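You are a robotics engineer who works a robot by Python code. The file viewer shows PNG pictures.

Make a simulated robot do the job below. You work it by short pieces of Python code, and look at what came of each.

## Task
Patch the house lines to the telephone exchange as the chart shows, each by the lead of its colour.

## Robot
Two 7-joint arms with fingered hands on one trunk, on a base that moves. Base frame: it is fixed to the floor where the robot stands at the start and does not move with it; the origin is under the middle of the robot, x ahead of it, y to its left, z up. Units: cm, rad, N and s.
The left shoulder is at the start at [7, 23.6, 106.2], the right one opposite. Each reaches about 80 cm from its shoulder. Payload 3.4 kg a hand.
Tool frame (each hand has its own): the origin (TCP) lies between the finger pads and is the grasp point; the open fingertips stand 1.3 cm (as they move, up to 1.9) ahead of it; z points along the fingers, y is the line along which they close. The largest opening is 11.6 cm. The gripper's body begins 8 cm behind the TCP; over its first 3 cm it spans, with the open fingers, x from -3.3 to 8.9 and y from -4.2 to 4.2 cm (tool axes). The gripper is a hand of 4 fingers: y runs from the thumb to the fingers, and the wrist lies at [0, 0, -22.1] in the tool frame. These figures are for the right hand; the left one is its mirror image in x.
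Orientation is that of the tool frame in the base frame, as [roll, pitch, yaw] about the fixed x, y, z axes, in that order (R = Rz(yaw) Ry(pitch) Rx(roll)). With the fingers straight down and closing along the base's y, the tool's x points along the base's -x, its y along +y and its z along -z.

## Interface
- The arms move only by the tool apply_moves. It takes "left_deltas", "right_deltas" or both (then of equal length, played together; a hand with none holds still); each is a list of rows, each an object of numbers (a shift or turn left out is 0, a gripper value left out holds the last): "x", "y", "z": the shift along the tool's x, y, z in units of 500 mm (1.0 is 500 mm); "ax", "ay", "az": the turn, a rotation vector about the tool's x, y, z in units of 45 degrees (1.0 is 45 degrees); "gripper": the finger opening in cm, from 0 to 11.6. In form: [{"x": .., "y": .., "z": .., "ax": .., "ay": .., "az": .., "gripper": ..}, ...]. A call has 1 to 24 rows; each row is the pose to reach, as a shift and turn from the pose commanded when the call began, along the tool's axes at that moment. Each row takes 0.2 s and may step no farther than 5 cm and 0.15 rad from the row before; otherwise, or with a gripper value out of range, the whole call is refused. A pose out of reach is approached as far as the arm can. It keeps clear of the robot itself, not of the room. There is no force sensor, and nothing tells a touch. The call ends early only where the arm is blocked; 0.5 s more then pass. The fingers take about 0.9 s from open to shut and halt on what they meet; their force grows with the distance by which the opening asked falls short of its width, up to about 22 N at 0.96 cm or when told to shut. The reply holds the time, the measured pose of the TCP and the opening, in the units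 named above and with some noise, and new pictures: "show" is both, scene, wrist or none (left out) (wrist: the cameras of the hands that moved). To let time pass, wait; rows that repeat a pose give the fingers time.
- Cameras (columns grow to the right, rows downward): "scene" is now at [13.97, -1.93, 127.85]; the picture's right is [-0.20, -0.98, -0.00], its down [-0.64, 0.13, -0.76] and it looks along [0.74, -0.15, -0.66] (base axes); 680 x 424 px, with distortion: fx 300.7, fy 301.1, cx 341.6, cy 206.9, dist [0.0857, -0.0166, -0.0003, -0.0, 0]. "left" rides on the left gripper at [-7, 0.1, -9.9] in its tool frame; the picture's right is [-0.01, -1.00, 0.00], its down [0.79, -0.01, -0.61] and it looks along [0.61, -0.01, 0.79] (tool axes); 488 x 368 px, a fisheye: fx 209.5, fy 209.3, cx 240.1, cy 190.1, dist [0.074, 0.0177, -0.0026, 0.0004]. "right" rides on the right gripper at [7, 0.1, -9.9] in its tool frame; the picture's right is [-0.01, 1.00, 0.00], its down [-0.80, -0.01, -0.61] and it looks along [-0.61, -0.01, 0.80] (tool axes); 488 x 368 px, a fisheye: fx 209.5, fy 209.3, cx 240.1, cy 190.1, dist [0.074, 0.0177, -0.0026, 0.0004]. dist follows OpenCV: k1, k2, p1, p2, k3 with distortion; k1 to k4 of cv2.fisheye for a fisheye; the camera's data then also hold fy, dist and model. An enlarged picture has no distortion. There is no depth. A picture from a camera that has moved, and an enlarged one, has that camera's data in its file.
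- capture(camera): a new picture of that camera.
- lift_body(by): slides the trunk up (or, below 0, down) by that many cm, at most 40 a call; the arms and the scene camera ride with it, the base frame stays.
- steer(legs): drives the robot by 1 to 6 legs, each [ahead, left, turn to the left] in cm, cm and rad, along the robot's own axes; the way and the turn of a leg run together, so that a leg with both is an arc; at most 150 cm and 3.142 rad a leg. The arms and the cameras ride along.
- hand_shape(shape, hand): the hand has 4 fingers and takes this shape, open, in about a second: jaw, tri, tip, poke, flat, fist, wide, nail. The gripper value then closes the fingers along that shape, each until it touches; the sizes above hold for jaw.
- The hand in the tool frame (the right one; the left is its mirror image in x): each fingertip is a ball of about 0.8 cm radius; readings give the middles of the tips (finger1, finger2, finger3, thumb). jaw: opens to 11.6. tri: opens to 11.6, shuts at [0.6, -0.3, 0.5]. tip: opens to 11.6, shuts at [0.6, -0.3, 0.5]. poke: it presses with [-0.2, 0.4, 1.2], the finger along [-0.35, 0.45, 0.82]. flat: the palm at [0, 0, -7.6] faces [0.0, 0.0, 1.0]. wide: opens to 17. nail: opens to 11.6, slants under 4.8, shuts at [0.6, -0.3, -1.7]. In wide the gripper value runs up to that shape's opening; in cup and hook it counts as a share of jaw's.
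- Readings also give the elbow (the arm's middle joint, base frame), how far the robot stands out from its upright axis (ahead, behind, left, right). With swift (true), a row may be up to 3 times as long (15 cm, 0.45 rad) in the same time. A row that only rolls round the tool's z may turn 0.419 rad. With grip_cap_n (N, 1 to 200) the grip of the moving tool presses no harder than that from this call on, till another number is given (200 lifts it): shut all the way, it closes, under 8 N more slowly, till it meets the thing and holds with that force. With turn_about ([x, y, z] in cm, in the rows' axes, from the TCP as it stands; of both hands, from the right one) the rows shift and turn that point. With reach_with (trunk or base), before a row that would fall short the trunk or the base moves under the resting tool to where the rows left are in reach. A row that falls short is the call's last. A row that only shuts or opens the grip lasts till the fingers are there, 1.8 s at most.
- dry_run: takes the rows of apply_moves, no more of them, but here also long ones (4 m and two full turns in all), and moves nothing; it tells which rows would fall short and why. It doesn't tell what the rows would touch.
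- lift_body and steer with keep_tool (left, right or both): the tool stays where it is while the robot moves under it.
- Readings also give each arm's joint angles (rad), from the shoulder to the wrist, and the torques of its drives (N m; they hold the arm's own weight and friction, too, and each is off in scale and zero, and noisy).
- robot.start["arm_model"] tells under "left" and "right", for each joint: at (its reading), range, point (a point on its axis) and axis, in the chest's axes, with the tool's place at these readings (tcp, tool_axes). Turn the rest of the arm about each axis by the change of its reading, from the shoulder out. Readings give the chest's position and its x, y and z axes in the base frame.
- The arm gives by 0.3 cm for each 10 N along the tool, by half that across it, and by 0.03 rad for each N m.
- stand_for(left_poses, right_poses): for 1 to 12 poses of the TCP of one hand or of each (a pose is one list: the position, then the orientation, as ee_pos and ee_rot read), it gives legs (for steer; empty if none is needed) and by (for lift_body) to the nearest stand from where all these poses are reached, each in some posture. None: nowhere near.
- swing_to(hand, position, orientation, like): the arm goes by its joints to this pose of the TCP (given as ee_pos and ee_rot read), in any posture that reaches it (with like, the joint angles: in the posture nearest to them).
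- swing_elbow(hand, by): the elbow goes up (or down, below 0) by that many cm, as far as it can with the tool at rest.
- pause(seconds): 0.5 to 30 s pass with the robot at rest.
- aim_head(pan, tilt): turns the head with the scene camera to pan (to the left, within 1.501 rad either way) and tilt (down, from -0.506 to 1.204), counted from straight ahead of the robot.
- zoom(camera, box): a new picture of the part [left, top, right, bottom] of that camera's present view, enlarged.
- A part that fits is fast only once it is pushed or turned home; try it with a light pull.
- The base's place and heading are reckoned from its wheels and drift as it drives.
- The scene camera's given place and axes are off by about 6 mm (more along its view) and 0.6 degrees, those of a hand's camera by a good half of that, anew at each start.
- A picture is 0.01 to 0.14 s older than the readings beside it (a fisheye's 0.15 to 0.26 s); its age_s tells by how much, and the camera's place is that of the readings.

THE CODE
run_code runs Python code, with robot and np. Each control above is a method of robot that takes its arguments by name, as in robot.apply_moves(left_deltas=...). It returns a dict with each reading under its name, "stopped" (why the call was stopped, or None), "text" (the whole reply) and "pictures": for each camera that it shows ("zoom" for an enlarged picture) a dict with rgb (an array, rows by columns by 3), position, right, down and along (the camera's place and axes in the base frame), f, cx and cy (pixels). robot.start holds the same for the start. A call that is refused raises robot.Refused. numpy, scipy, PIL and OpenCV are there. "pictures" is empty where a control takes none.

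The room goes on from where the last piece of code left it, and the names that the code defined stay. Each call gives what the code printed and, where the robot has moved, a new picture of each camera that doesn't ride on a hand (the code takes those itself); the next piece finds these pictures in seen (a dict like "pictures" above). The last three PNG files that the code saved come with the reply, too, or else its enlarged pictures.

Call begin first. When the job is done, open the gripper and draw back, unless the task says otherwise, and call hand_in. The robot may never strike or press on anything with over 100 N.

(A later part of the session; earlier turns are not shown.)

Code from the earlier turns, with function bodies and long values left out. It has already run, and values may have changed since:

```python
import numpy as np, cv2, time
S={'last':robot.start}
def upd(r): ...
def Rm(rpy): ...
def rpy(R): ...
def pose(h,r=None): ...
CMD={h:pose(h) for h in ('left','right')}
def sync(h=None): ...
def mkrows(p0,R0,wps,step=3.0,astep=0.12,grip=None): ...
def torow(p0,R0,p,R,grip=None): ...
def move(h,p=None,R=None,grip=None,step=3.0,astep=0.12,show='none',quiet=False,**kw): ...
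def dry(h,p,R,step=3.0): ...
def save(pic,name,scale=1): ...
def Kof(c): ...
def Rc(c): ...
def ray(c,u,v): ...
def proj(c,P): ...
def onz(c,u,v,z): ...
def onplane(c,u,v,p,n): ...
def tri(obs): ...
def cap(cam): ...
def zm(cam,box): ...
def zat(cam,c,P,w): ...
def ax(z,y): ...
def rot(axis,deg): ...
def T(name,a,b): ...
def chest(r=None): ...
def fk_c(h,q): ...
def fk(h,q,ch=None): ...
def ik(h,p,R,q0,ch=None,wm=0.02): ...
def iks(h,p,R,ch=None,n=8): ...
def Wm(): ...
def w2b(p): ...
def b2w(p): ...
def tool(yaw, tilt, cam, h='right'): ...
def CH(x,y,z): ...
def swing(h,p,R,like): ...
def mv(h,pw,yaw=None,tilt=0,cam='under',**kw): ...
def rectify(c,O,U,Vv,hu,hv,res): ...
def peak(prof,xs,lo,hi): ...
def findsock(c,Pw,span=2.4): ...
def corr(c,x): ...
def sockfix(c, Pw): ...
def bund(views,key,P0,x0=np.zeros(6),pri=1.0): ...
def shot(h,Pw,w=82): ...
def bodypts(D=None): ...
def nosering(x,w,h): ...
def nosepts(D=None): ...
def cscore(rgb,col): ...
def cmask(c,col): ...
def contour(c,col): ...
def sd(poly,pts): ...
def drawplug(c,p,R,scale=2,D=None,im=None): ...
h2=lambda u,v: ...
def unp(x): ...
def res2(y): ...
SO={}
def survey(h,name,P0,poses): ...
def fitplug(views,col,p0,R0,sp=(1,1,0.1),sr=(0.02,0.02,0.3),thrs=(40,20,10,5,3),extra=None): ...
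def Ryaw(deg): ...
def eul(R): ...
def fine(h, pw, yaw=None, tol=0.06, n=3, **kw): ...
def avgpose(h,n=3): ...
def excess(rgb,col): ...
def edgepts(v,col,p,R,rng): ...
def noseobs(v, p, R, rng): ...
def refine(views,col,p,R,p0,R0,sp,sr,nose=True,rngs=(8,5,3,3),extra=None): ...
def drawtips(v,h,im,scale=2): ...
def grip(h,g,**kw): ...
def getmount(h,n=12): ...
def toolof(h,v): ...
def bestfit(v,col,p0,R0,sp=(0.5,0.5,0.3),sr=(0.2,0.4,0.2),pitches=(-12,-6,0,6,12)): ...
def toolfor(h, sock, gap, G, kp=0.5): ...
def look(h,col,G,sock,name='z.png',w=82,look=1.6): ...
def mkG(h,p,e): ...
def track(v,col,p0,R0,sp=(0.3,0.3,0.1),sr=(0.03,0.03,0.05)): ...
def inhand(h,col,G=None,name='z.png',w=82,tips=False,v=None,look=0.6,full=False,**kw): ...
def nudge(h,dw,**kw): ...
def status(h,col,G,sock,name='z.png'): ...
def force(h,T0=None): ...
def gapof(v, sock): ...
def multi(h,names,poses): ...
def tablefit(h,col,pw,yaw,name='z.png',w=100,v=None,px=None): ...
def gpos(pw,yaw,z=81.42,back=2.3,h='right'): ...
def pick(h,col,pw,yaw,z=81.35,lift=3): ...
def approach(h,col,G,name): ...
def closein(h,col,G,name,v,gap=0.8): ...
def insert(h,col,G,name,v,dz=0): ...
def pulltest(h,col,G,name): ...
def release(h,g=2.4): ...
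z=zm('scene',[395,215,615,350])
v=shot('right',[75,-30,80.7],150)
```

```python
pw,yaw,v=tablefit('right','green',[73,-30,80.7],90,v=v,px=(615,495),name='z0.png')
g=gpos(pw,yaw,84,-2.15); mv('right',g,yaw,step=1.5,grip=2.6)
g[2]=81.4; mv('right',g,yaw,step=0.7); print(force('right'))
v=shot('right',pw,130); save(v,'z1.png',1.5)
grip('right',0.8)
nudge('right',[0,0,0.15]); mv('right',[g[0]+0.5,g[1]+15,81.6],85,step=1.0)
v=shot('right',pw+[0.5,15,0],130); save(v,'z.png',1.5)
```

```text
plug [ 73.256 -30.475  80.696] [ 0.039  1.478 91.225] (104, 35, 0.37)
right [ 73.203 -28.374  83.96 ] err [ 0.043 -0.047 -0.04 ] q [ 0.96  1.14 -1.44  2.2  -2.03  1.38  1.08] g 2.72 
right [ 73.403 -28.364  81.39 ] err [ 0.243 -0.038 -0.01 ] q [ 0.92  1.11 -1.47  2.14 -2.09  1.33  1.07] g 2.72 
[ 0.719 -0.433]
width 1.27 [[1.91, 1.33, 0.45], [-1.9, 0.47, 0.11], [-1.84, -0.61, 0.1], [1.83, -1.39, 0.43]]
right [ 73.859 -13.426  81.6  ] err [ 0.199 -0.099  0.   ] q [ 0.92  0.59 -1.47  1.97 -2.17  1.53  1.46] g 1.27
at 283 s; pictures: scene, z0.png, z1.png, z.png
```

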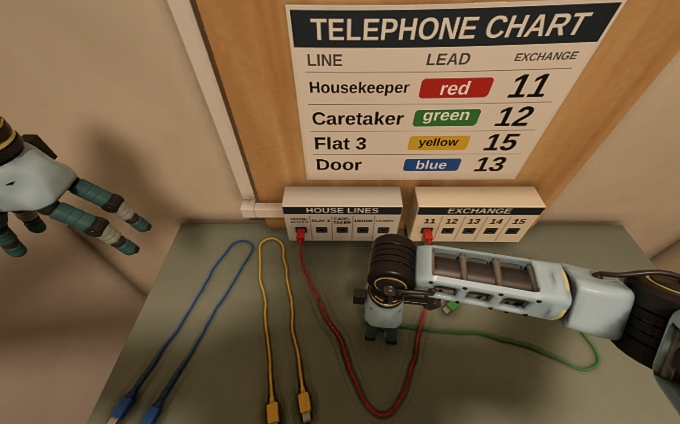

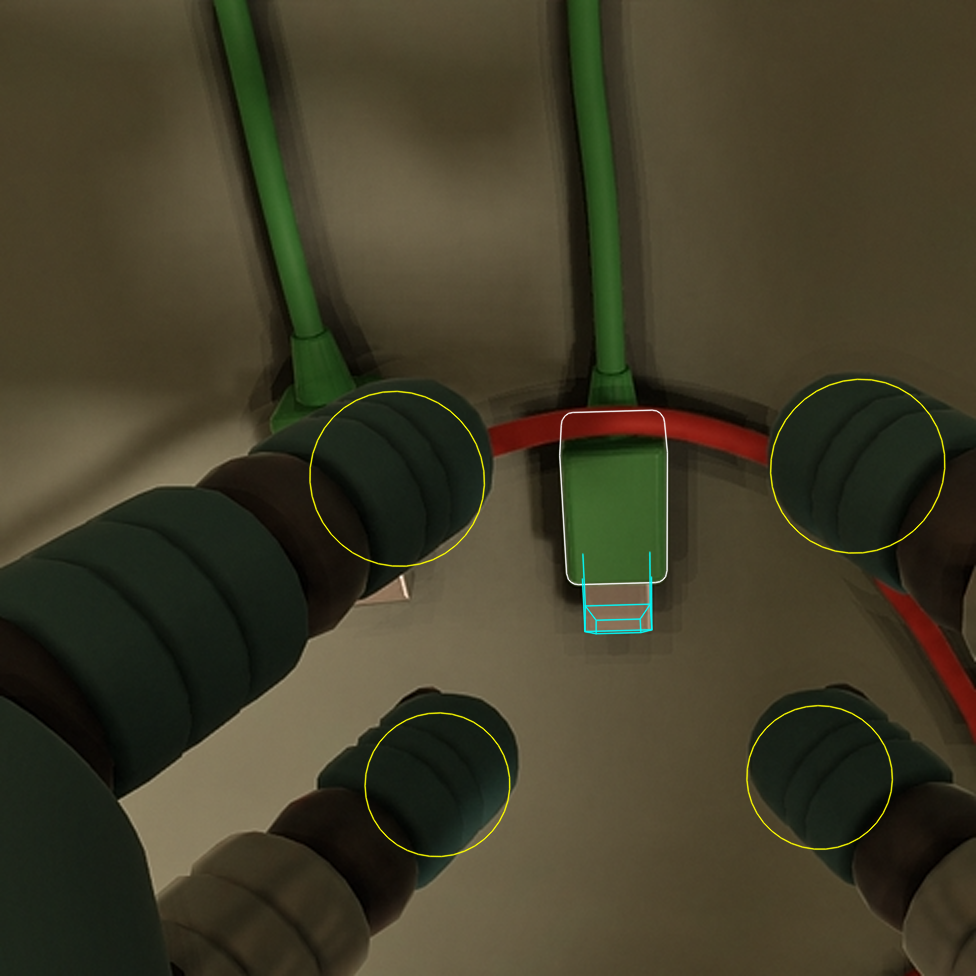

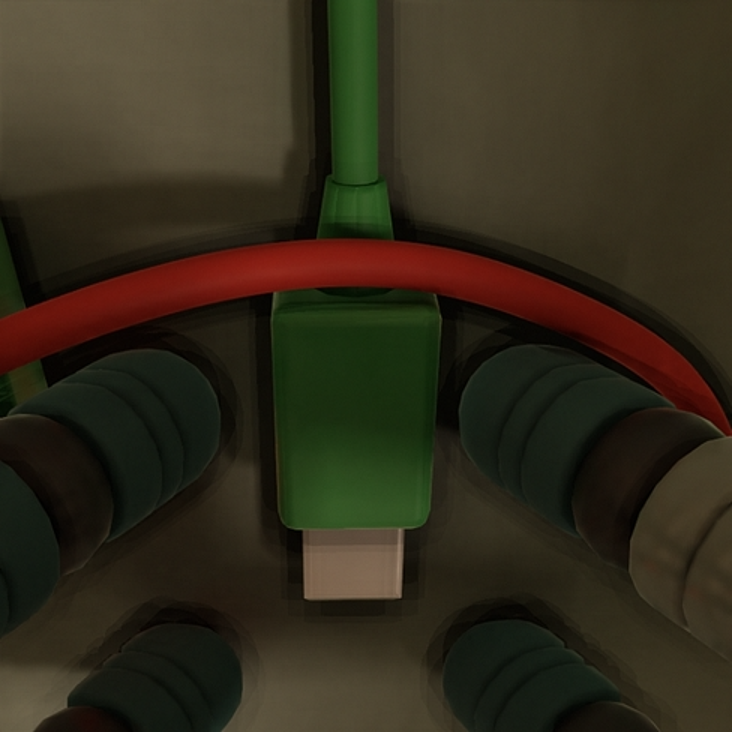

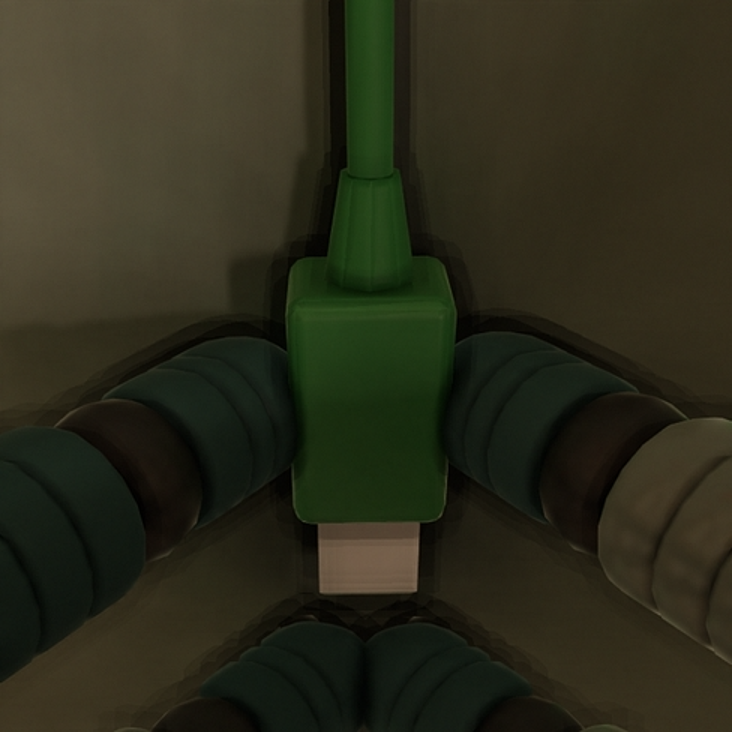

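```python
nudge('right',[1,1.5,-0.15],step=0.7)
grip('right',2.8); upd(robot.pause(seconds=0.8))
nudge('right',[0,0,5],step=1); nudge('right',[0,0,5],step=2)
mv('right',[78,-33,91],110,grip=3.0)
v=shot('right',[77,-28.5,80.7],150); save(v,'z.png',2); save(v['full'],'r.png',1.5)
```

```text
width 2.79 [[1.88, 2.23, 0.46], [-1.82, 2.06, 0.47], [-1.87, -2.12, 0.6], [1.8, -2.11, 0.36]]
right [ 78.041 -33.069  91.06 ] err [ 0.041 -0.069  0.06 ] q [ 1.03  1.22 -1.24  2.1  -1.82  1.51  0.52] g 3.0
at 293 s; pictures: scene, z.png, r.png
```

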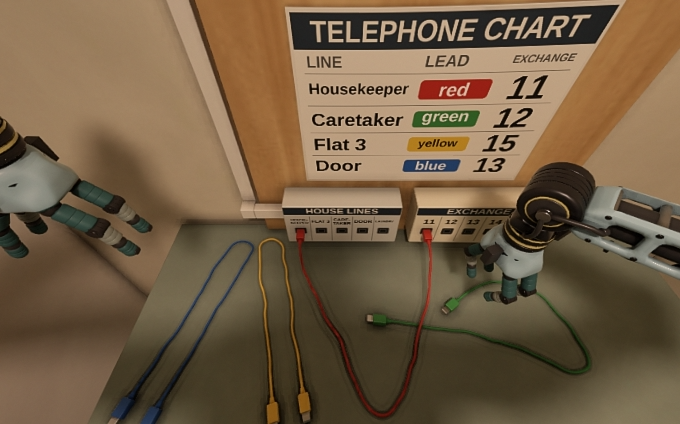

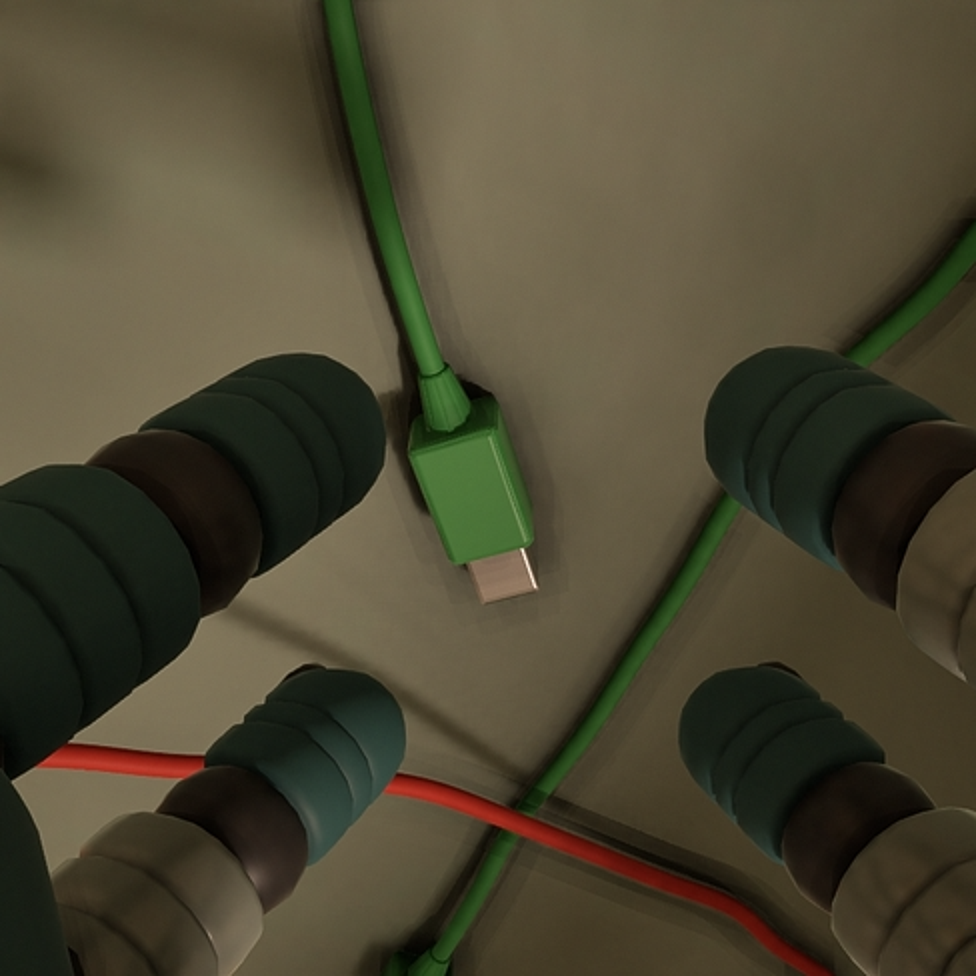

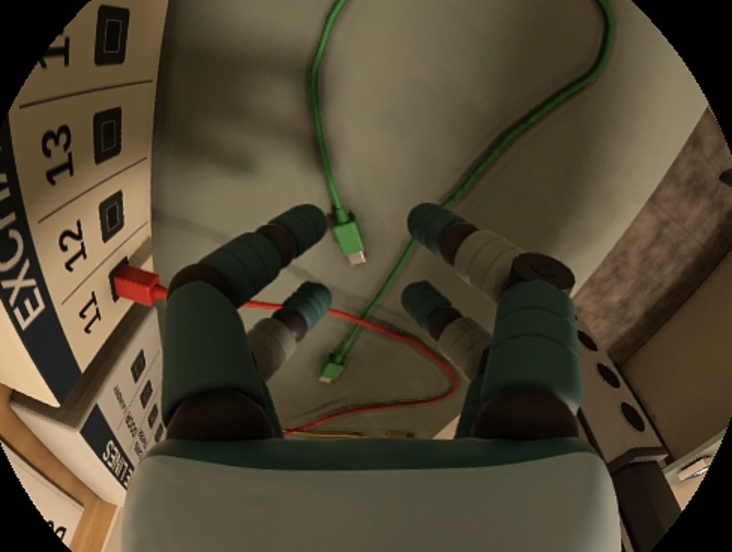

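```python
def freefit(v,col,pw,yaw,rolls=(-30,-15,0,15,30,90),name='z.png'):
    out=[]
    for ro in rolls:
        zc=80+0.73*abs(np.cos(np.radians(ro)))+0.75*abs(np.sin(np.radians(ro)))
        p0=w2b([pw[0],pw[1],zc]); R0=Ryaw(yaw)@rot([1,0,0],ro)
        try:
            p,R,n=fitplug([v],col,p0,R0,sp=(1,1,0.05),sr=(0.1,0.05,0.3))
            p,R,n=refine([v],col,p,R,p0,R0,(1,1,0.15),(0.3,0.1,0.3),rngs=(8,6,5,3,3))
            out.append(((n[0]+2*n[1])-60*n[2],p,R,n)); print('  ',ro,b2w(p),eul(R),n)
        except Exception as e: print(ro,'fail',e)
    out.sort(key=lambda a:-a[0]); _,p,R,n=out[0]; save(drawplug(v,p,R,2),name); print('plug',b2w(p),eul(R)); return b2w(p),eul(R)
pw=b2w(onz(v,472/2,478/2,80.85))
mv('right',gpos(pw,125,85),125,step=2)
v=shot('right',pw,100); pw,e=freefit(v,'green',pw,125)
```

```text
right [ 79.133 -31.121  85.08 ] err [ 0.143 -0.034  0.08 ] q [ 0.96  1.09 -1.32  1.99 -1.96  1.41  0.29] g 3.0 
   -30 [ 77.743 -28.968  80.766] [  0.411   3.849 125.923] (120, 33, 0.44)
   -15 [ 77.74  -28.966  80.761] [  0.458   3.825 125.931] (120, 33, 0.43)
   0 [ 77.732 -28.953  80.741] [  0.4     3.761 125.886] (120, 34, 0.44)
   15 [ 77.736 -28.961  80.753] [  0.501   3.797 125.907] (120, 34, 0.44)
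   30 [ 77.739 -28.965  80.759] [  0.503   3.813 125.932] (120, 33, 0.43)
   90 [ 78.361 -29.849  82.453] [ 91.68   32.017 127.485] (111, 14, 0.57)
plug [ 77.732 -28.953  80.741] [  0.4     3.761 125.886]
at 295 s; pictures: scene, z.png
```

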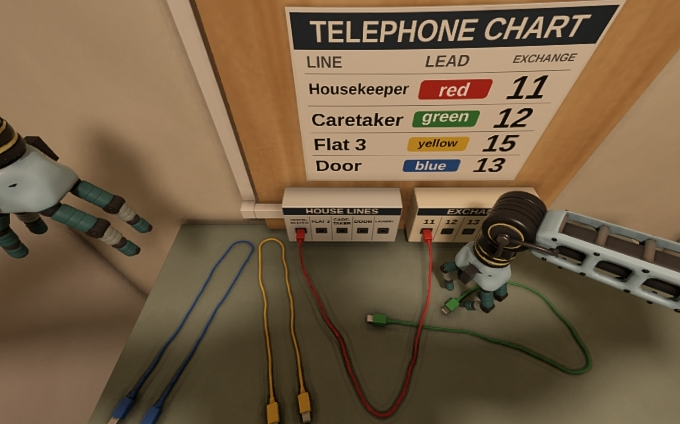

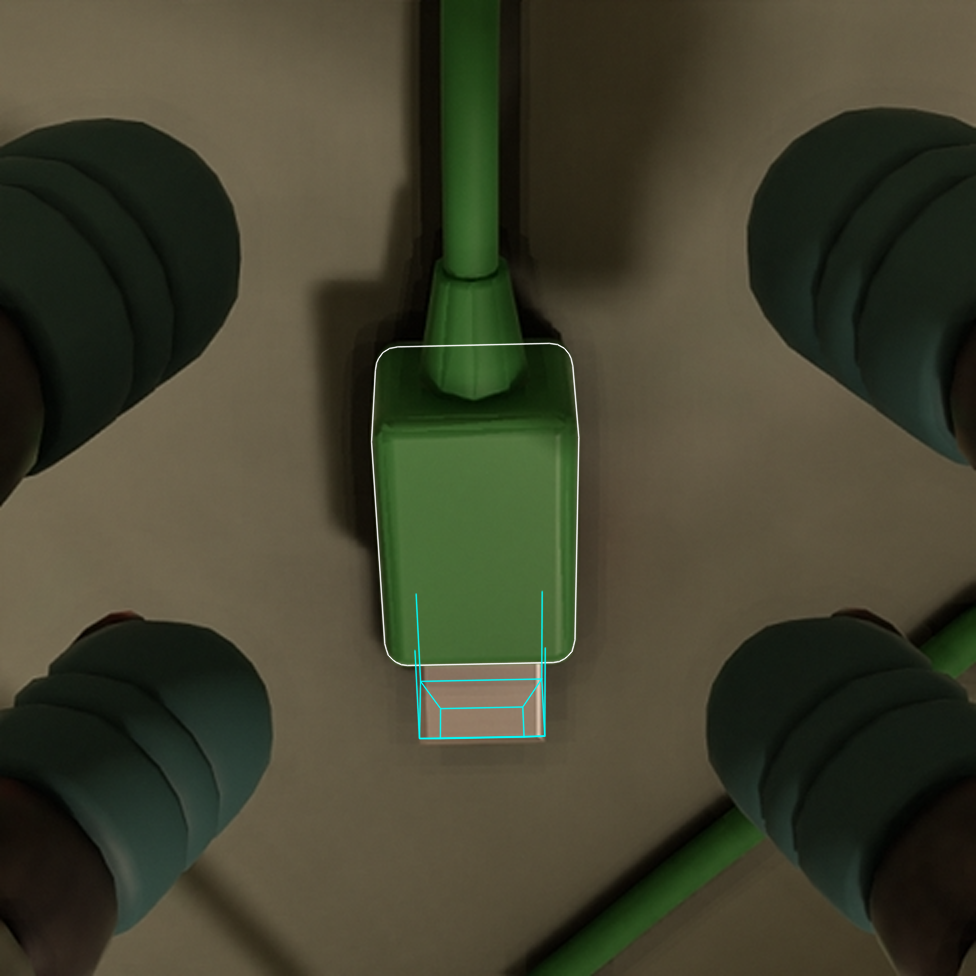

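```python
def excess(rgb,col):
    a=np.asarray(rgb,float); r,g,b=a[...,0],a[...,1],a[...,2]
    return {'red':r-1.15*g,'green':g-0.55*r-0.55*b,'blue':b-0.5*r-0.45*g,'yellow':(r+g)/2-1.3*b}[col]
pw,yaw,v=tablefit('right','green',pw,e[2],v=v,name='z0.png')
G,v=pick('right','green',pw,yaw,z=81.3)
mv('right',[79,-32,87.5],90,step=1.5,astep=0.1)
mv('right',[81,-31,88],30,step=1.5,astep=0.1)
G,v=inhand('right','green',G,full=True,name='z1.png'); save(v['full'],'r.png',1.5)
```

```text
plug [ 77.712 -28.931  80.676] [ -0.003   0.896 125.813] (121, 35, 0.51)
right at [ 79.134 -30.826  81.41 ] err [ 0.117 -0.001  0.11 ] eul [179.851  -0.172 -54.202] g 3.04
width 2.16 [[1.82, 1.92, 0.4], [-1.95, 1.94, 0.51], [-1.84, -1.85, 0.52], [1.8, -1.92, 0.53]]
width 0.96 [[1.86, 0.81, 0.25], [-1.84, 1.31, 0.5], [-1.85, -1.36, 0.46], [1.79, -0.9, 0.31]]
plug [ 77.652 -28.993  83.567] [ -0.626   1.47  127.359] (120, 31, 0.53) in tool [-2.272 -0.104  0.845] [-0.777  1.318  1.432]
right [ 79.102 -32.119  87.47 ] err [ 0.102 -0.119 -0.03 ] q [ 0.97  1.13 -1.27  2.02 -1.9   1.46  0.87] g 0.91 
right [ 81.1   -31.086  88.04 ] err [ 0.1   -0.086  0.04 ] q [ 0.92  1.05 -1.17  1.96 -1.93  1.52  1.9 ] g 0.92 
plug [ 83.182 -30.081  87.282] [-0.549  1.571 31.077] (117, 29, 0.45) in tool [-2.257 -0.103  0.854] [-0.255  1.729  1.169]
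at 309 s; pictures: scene, z.png, z1.png, r.png
```

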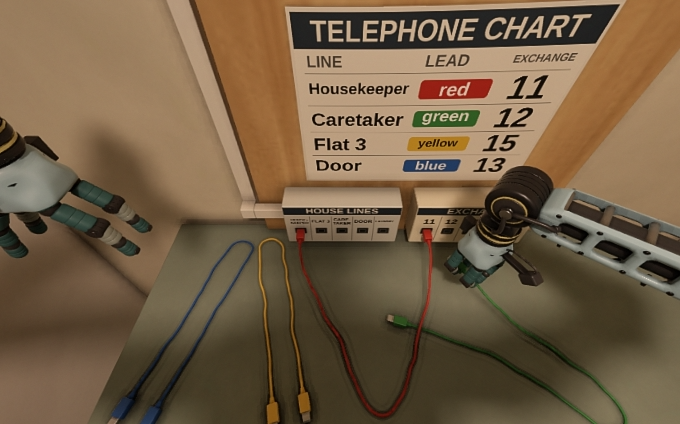

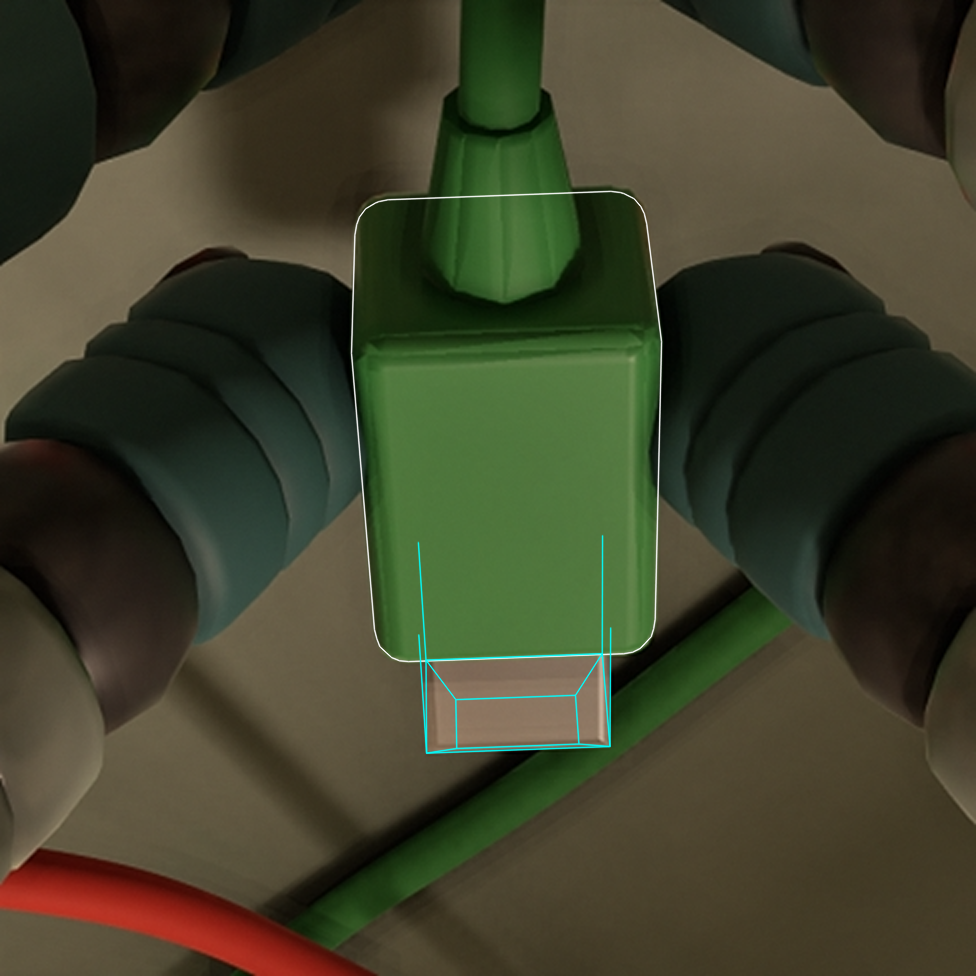

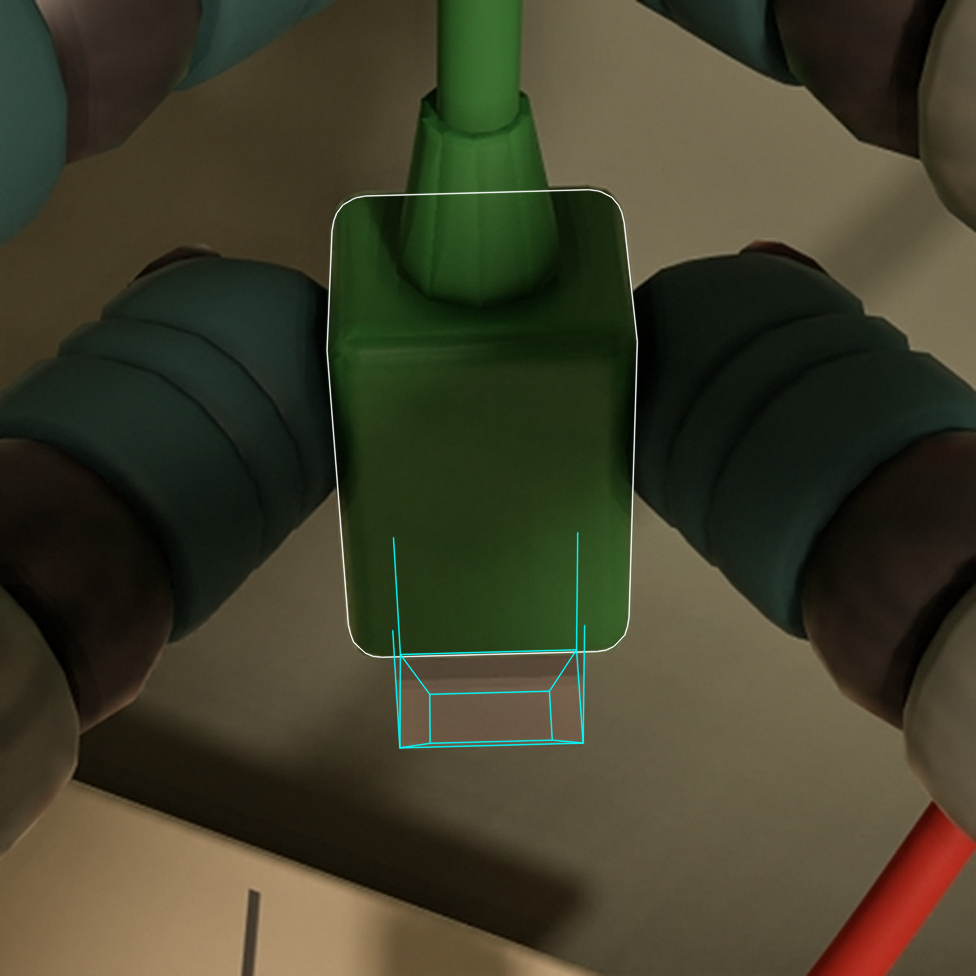

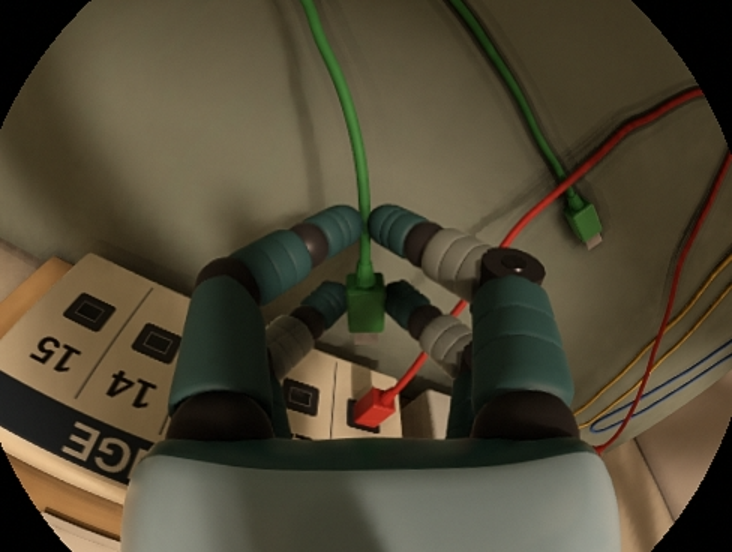

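```python
G,v=approach('right','green',G,'12')
G,v=closein('right','green',G,'12',v); save(v['full'],'r.png',1.5)
```

```text
plug [ 85.281 -29.778  87.654] [ 0.068  1.078 -0.479] (120, 29, 0.54) in tool [-2.31  -0.106  0.91 ] [-0.134  1.788  1.004]
plug [ 87.486 -29.713  87.765] [ 0.037  0.654 -0.42 ] (120, 30, 0.47) in tool [-2.309 -0.104  0.903] [-0.068  1.808  0.994]
tip [ 90.085 -29.732  87.735] socket here [ 91.69  -29.704  87.537] w,h,score 1.361 0.974 0.86 tip-socket [-1.604 -0.028  0.198]
plug [ 88.202 -29.766  87.376] [-0.094  0.813 -0.535] (120, 31, 0.5) in tool [-2.295 -0.103  0.886] [-0.185  1.932  0.969]
tip [ 90.801 -29.79   87.339] socket here [ 91.69  -29.825  87.273] w,h,score 1.363 1.096 0.7 tip-socket [-0.888  0.035  0.066]
at 315 s; pictures: scene, z1.png, z.png, r.png
```

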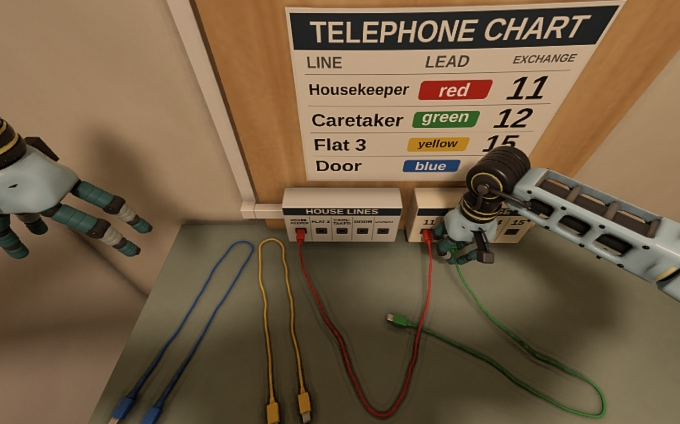

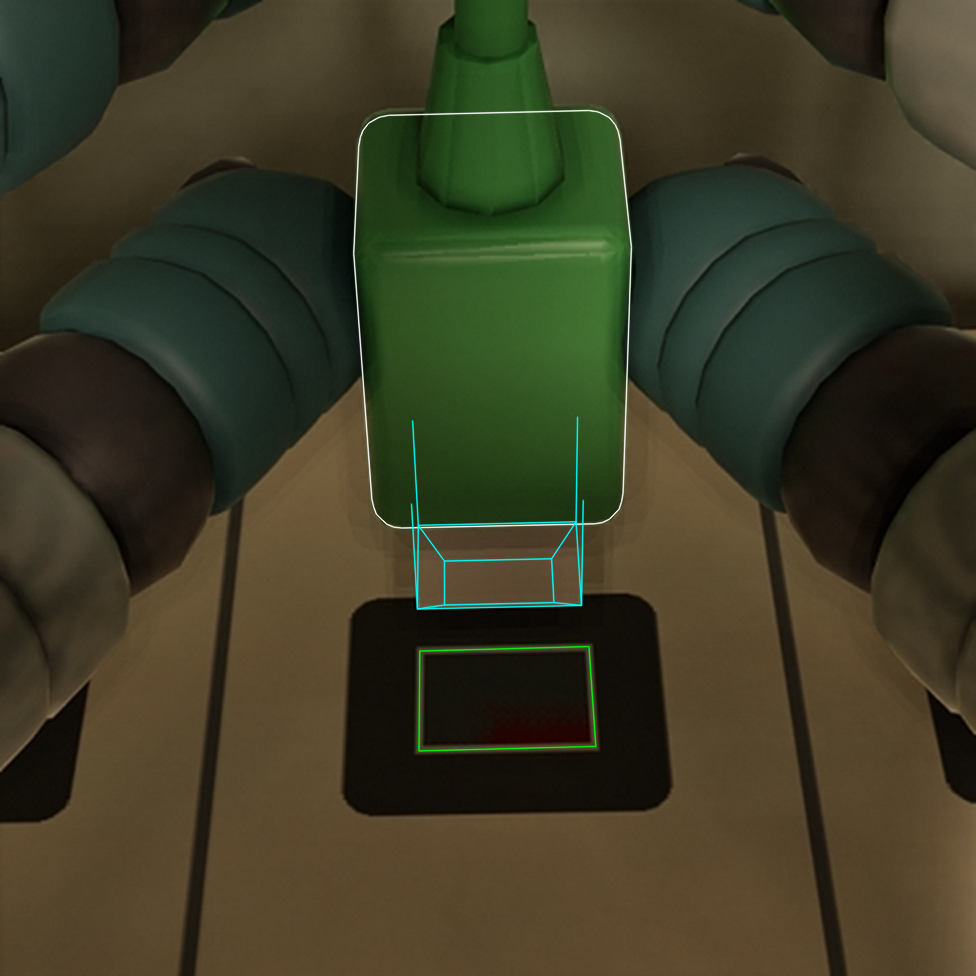

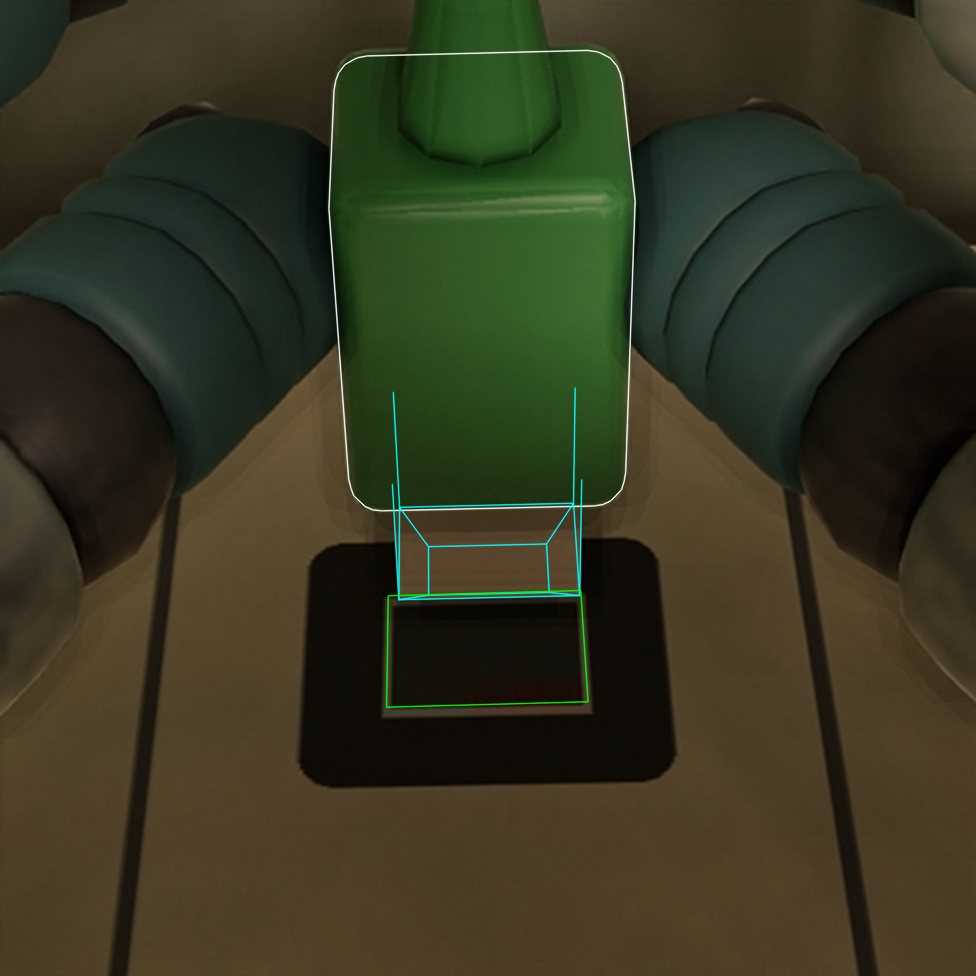

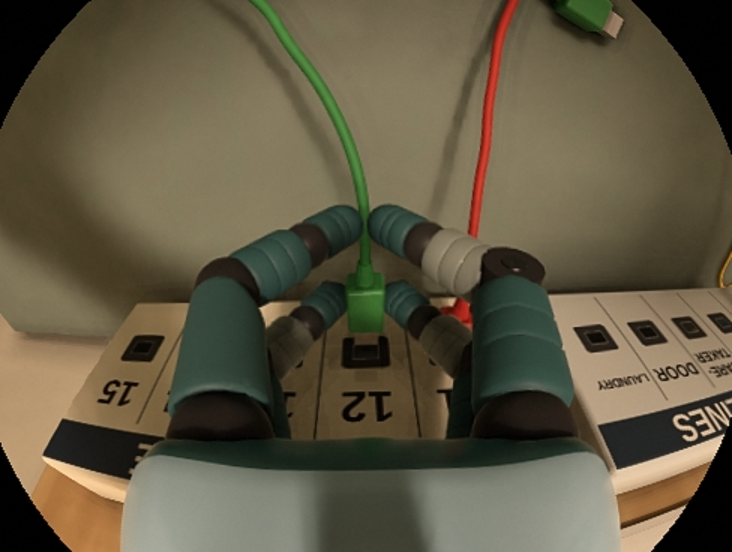

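```python
def dzc(v): return (v['sock']['h']-0.975)/2
G,v,ok=insert('right','green',G,'12',v,dz=dzc(v)-0.06); print(ok)
if ok: G,v,g=pulltest('right','green',G,'12')
save(v['full'],'r.png',1.5)
```

```text
F0 [ 0.193 -0.191]
0.5 in [ 2.18  -0.676]
   F [ 4.194 -0.538]
   F [ 3.981 -0.194]
   F [8.276 0.04 ]
plug [ 90.135 -29.823  87.464] [ 0.179 -0.381 -0.504] (120, 16, 0.47) in tool [-2.171 -0.088  0.906] [-0.033  0.436  0.913]
   F [ 9.709 -0.094] gap 0.359
plug [ 90.184 -29.801  87.562] [ 0.224  0.714 -0.27 ] (120, 16, 0.5) in tool [-2.049 -0.086  0.897] [0.084 1.534 1.074]
   F [12.964 -0.256] gap 0.351
plug [ 90.134 -29.755  87.602] [ 0.27   1.278 -0.571] (120, 16, 0.52) in tool [-1.863 -0.097  0.874] [0.071 2.158 0.764]
   F [12.481  0.229] gap 0.347
plug [ 90.086 -29.796  87.561] [ 0.288  2.101 -0.622] (117, 16, 0.52) in tool [-1.678 -0.087  0.885] [0.098 2.933 0.763]
   F [11.72  -0.745] gap 0.361
plug [ 90.149 -29.927  87.494] [ 0.187  2.376 -0.586] (114, 16, 0.5) in tool [-1.548 -0.081  0.877] [0.076 3.252 0.755]
   F [11.649 -0.352] gap 0.366
plug [ 90.076 -29.864  87.523] [ 0.201  3.066 -0.785] (112, 16, 0.5) in tool [-1.346 -0.088  0.887] [0.075 3.757 0.583]
   F [11.512 -0.03 ] gap 0.369
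plug [ 90.16  -29.839  87.5  ] [ 0.339  1.634 -0.798] (113, 17, 0.5) in tool [-1.159 -0.069  0.939] [0.109 2.673 0.476]
   F [10.508 -0.216] gap 0.4
plug [ 90.223 -29.767  87.431] [ 0.321  1.153 -0.879] (112, 18, 0.49) in tool [-1.002 -0.078  0.986] [0.102 2.339 0.393]
   F [5.93  1.125] gap 0.414
plug [ 90.227 -29.753  87.475] [ 0.372  2.325 -0.988] (107, 18, 0.48) in tool [-0.967 -0.066  0.947] [0.166 3.553 0.197]
   F [11.819 -0.295] gap 0.392
plug [ 90.233 -29.746  87.482] [ 0.381  3.035 -1.103] (105, 17, 0.48) in tool [-0.956 -0.061  0.935] [0.196 4.299 0.043]
   F [14.862 -0.351] gap 0.386
plug [ 90.239 -29.739  87.502] [ 0.405  3.538 -0.973] (104, 18, 0.49) in tool [-0.947 -0.058  0.919] [0.232 4.828 0.137]
   F [17.252 -0.531] gap 0.382
False
at 335 s; pictures: scene, z.png, r.png
```

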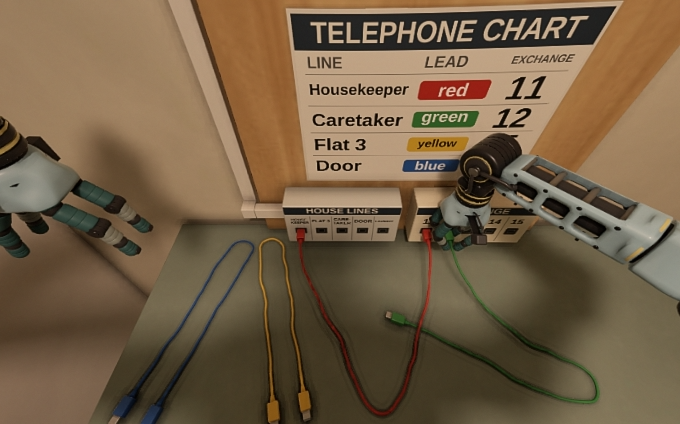

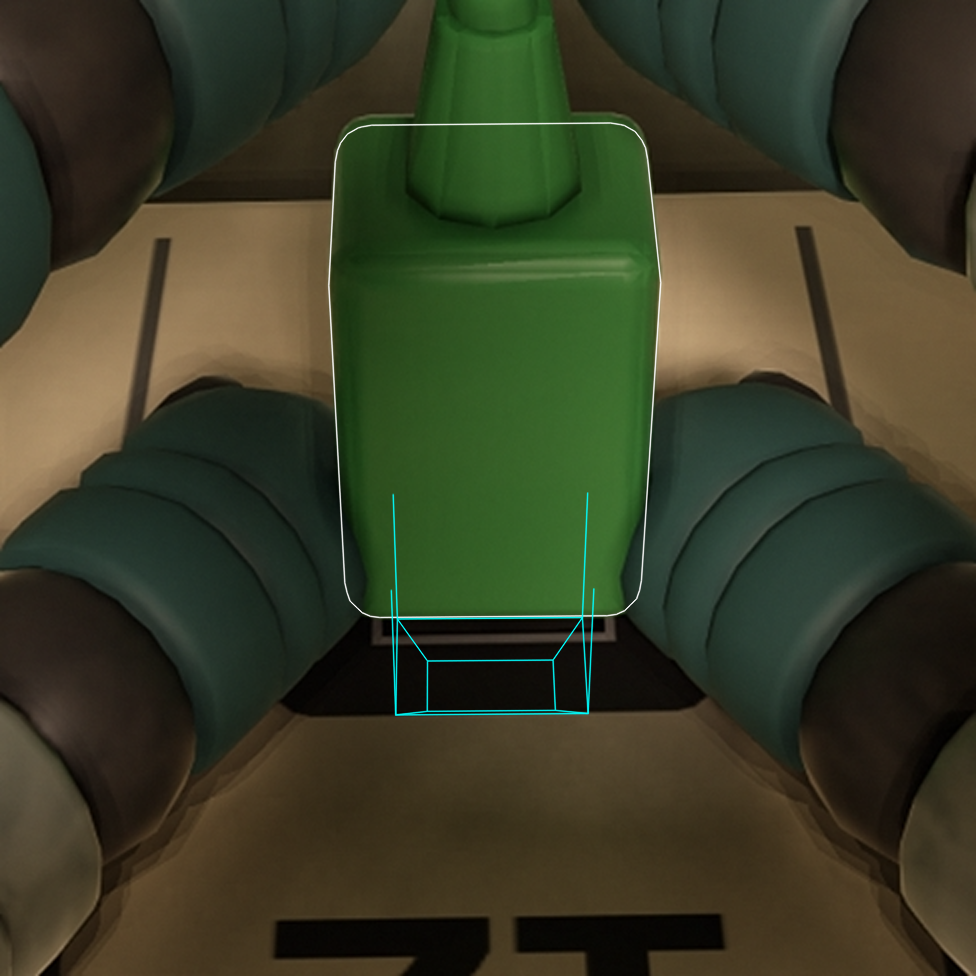

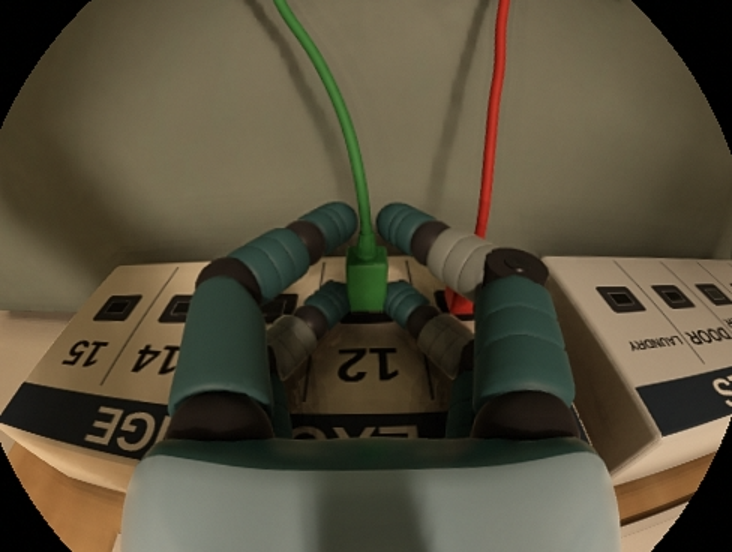

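```python
nudge('right',[-0.65,0,0],step=0.2); print(force('right'))
grip('right',2.3); upd(robot.pause(seconds=1.0)); print(S['last']['right_fingertips'])
G,v=inhand('right','green',G,look=0.5,name='z0.png'); print('gap',gapof(v,SO['12']))
def behind(h,col,G,name,back=3.85,zt=0.55):
    # shift the open hand so that the front pair stands behind the body's rear face, level with the axis
    sx=-1 if h=='right' else 1
    want=np.array([sx*back,-0.06 if h=='right' else G[0][1],zt]); d=G[0]-want
    move(h,CMD[h][0]+CMD[h][1]@d,step=0.5,quiet=True)
    return inhand(h,col,(want,G[1]),look=0,name='z1.png',tips=True,w=90)
G,v=behind('right','green',G,'12'); print('gap',gapof(v,SO['12']))
```

```text
[2.258 0.227]
width 2.14 [[1.91, 1.95, 0.52], [-2.01, 1.41, 0.34], [-1.96, -1.44, 0.31], [1.89, -1.95, 0.47]]
[[1.91, 1.95, 0.52], [-1.9, 1.53, 0.21], [-1.9, -1.51, 0.43], [1.89, -1.95, 0.47]]
plug [ 90.221 -29.751  87.599] [ 0.327  4.282 -0.683] (119, 17, 0.49) in tool [-1.008 -0.097  0.852] [0.08  5.57  0.627]
gap 0.362
plug [ 90.189 -29.886  87.584] [ 0.287  1.46  -0.571] (119, 0, 0.32) in tool [-3.793 -0.01   0.588] [0.121 2.532 0.905]
gap 0.314
at 343 s; pictures: scene, z0.png, z1.png
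```

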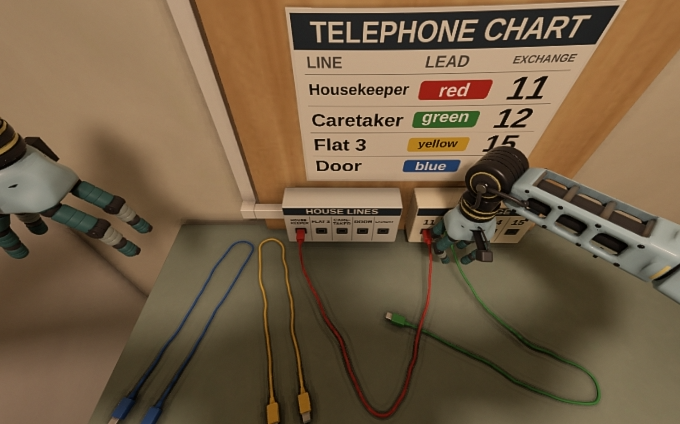

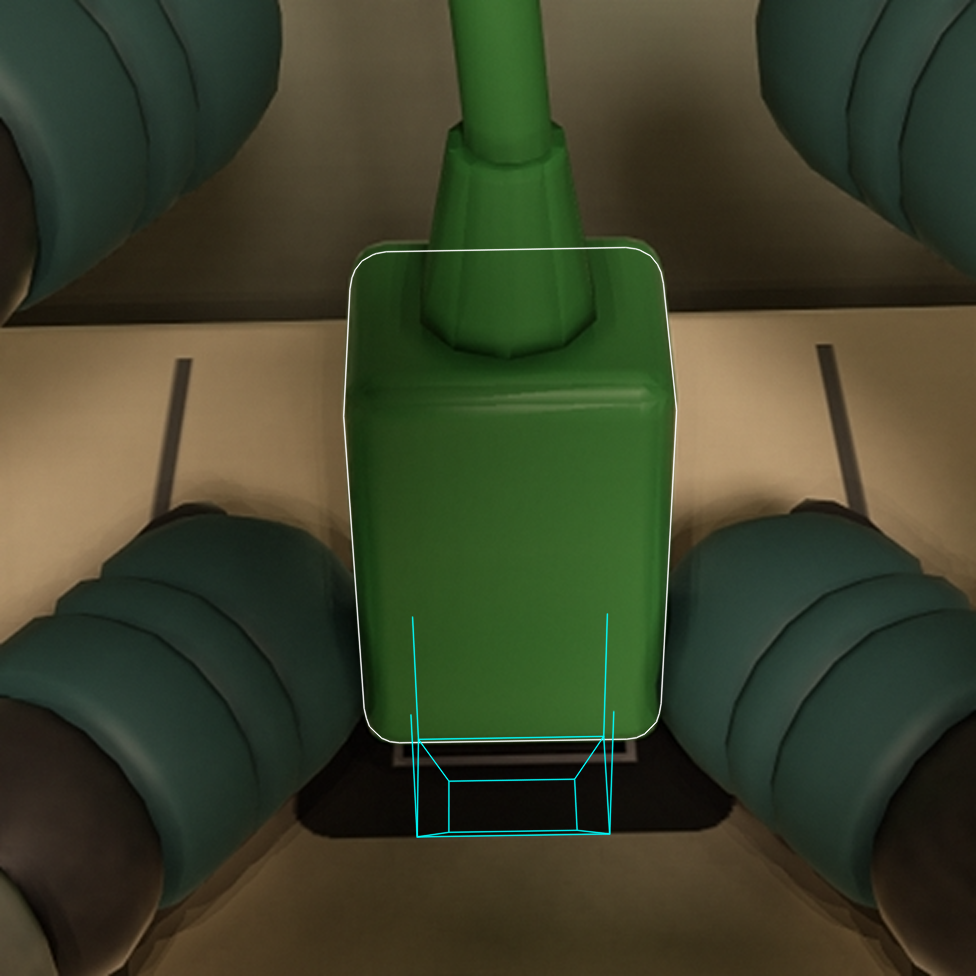

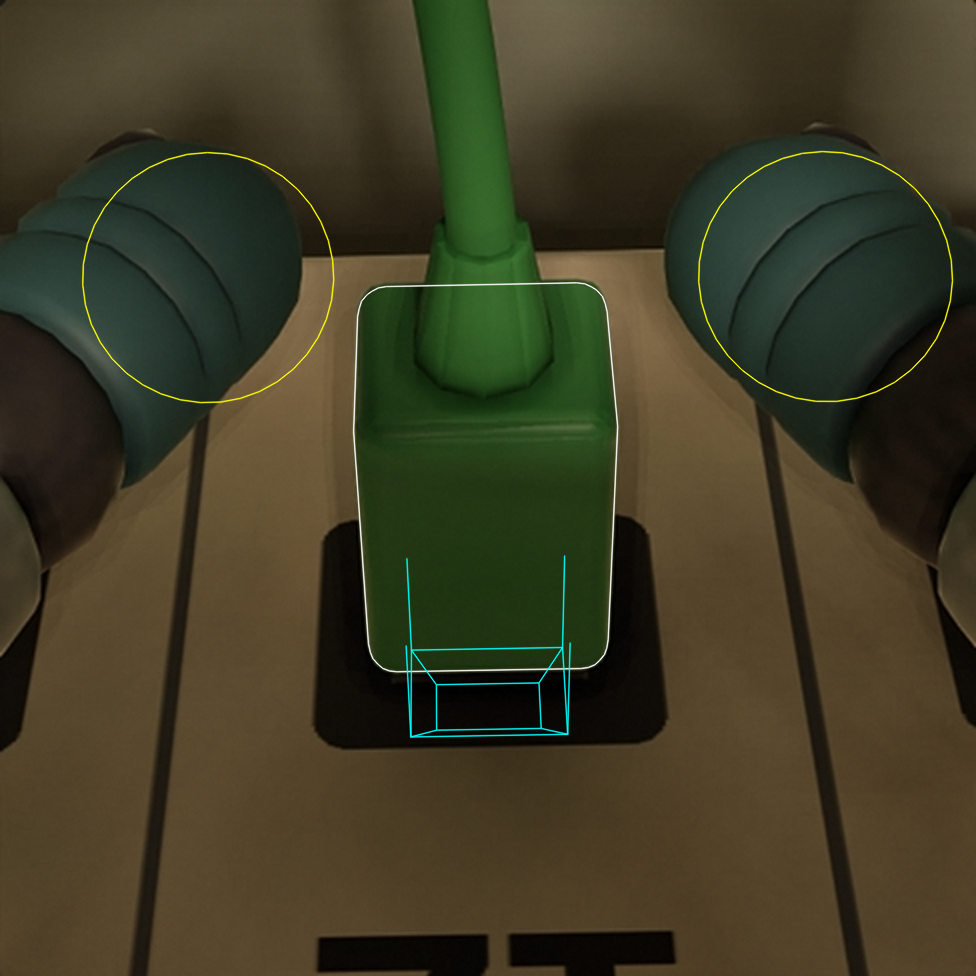

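```python
def shove(h,col,G,name,fmax=28,n=12):
    F0=S['F0']; ok=False
    for i in range(n):
        nudge(h,[0.18,0,0],step=0.1); F=force(h)-F0
        G,v=inhand(h,col,G,look=0.5); g=gapof(v,SO[name]); print('   F',F,'gap',g)
        if g<0.1 and F[0]>12.5: ok=True; break
        if F[0]>fmax or abs(G[0][0])<2.6: break
    return G,v,ok
grip('right',0.3); print(force('right'))
G,v,ok=shove('right','green',G,'12'); print(ok,S['last']['right_fingertips'])
```

```text
width 0.2 [[1.88, 0.92, 0.47], [-1.83, 0.98, 0.49], [-1.95, -1.16, 0.54], [1.84, -1.02, 0.59]]
[ 1.912 -0.593]
plug [ 90.248 -29.897  87.526] [ 0.164  1.045 -0.825] (88, 0, 0.33) in tool [-3.836 -0.052  0.595] [-0.003  1.998  0.606]
   F [4.28  0.145] gap 0.336
plug [ 90.288 -29.767  87.457] [ 0.055  1.22  -0.525] (86, 16, 0.28) in tool [-3.806 -0.033  0.629] [-0.137  2.097  0.821]
   F [ 8.812 -0.165] gap 0.203
plug [ 90.442 -29.871  87.394] [-0.144  0.352 -0.352] (86, 0, 0.37) in tool [-3.794 -0.038  0.596] [-0.37   1.154  1.064]
   F [ 8.999 -0.342] gap 0.078
plug [ 90.568 -29.757  87.376] [ 0.457 -0.425 -0.39 ] (85, 0, 0.33) in tool [-3.757 -0.006  0.574] [0.311 0.43  0.925]
   F [10.123 -0.096] gap -0.021
plug [ 90.529 -29.813  87.43 ] [-0.011 -1.168 -0.372] (84, 0, 0.32) in tool [-3.725 -0.064  0.605] [-0.087 -0.396  0.925]
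   F [14.822 -0.12 ] gap -0.01
True [[1.88, 0.92, 0.47], [-1.86, 0.93, 0.52], [-1.89, -1.01, 0.49], [1.84, -1.02, 0.59]]
at 351 s; pictures: scene, z.png
```

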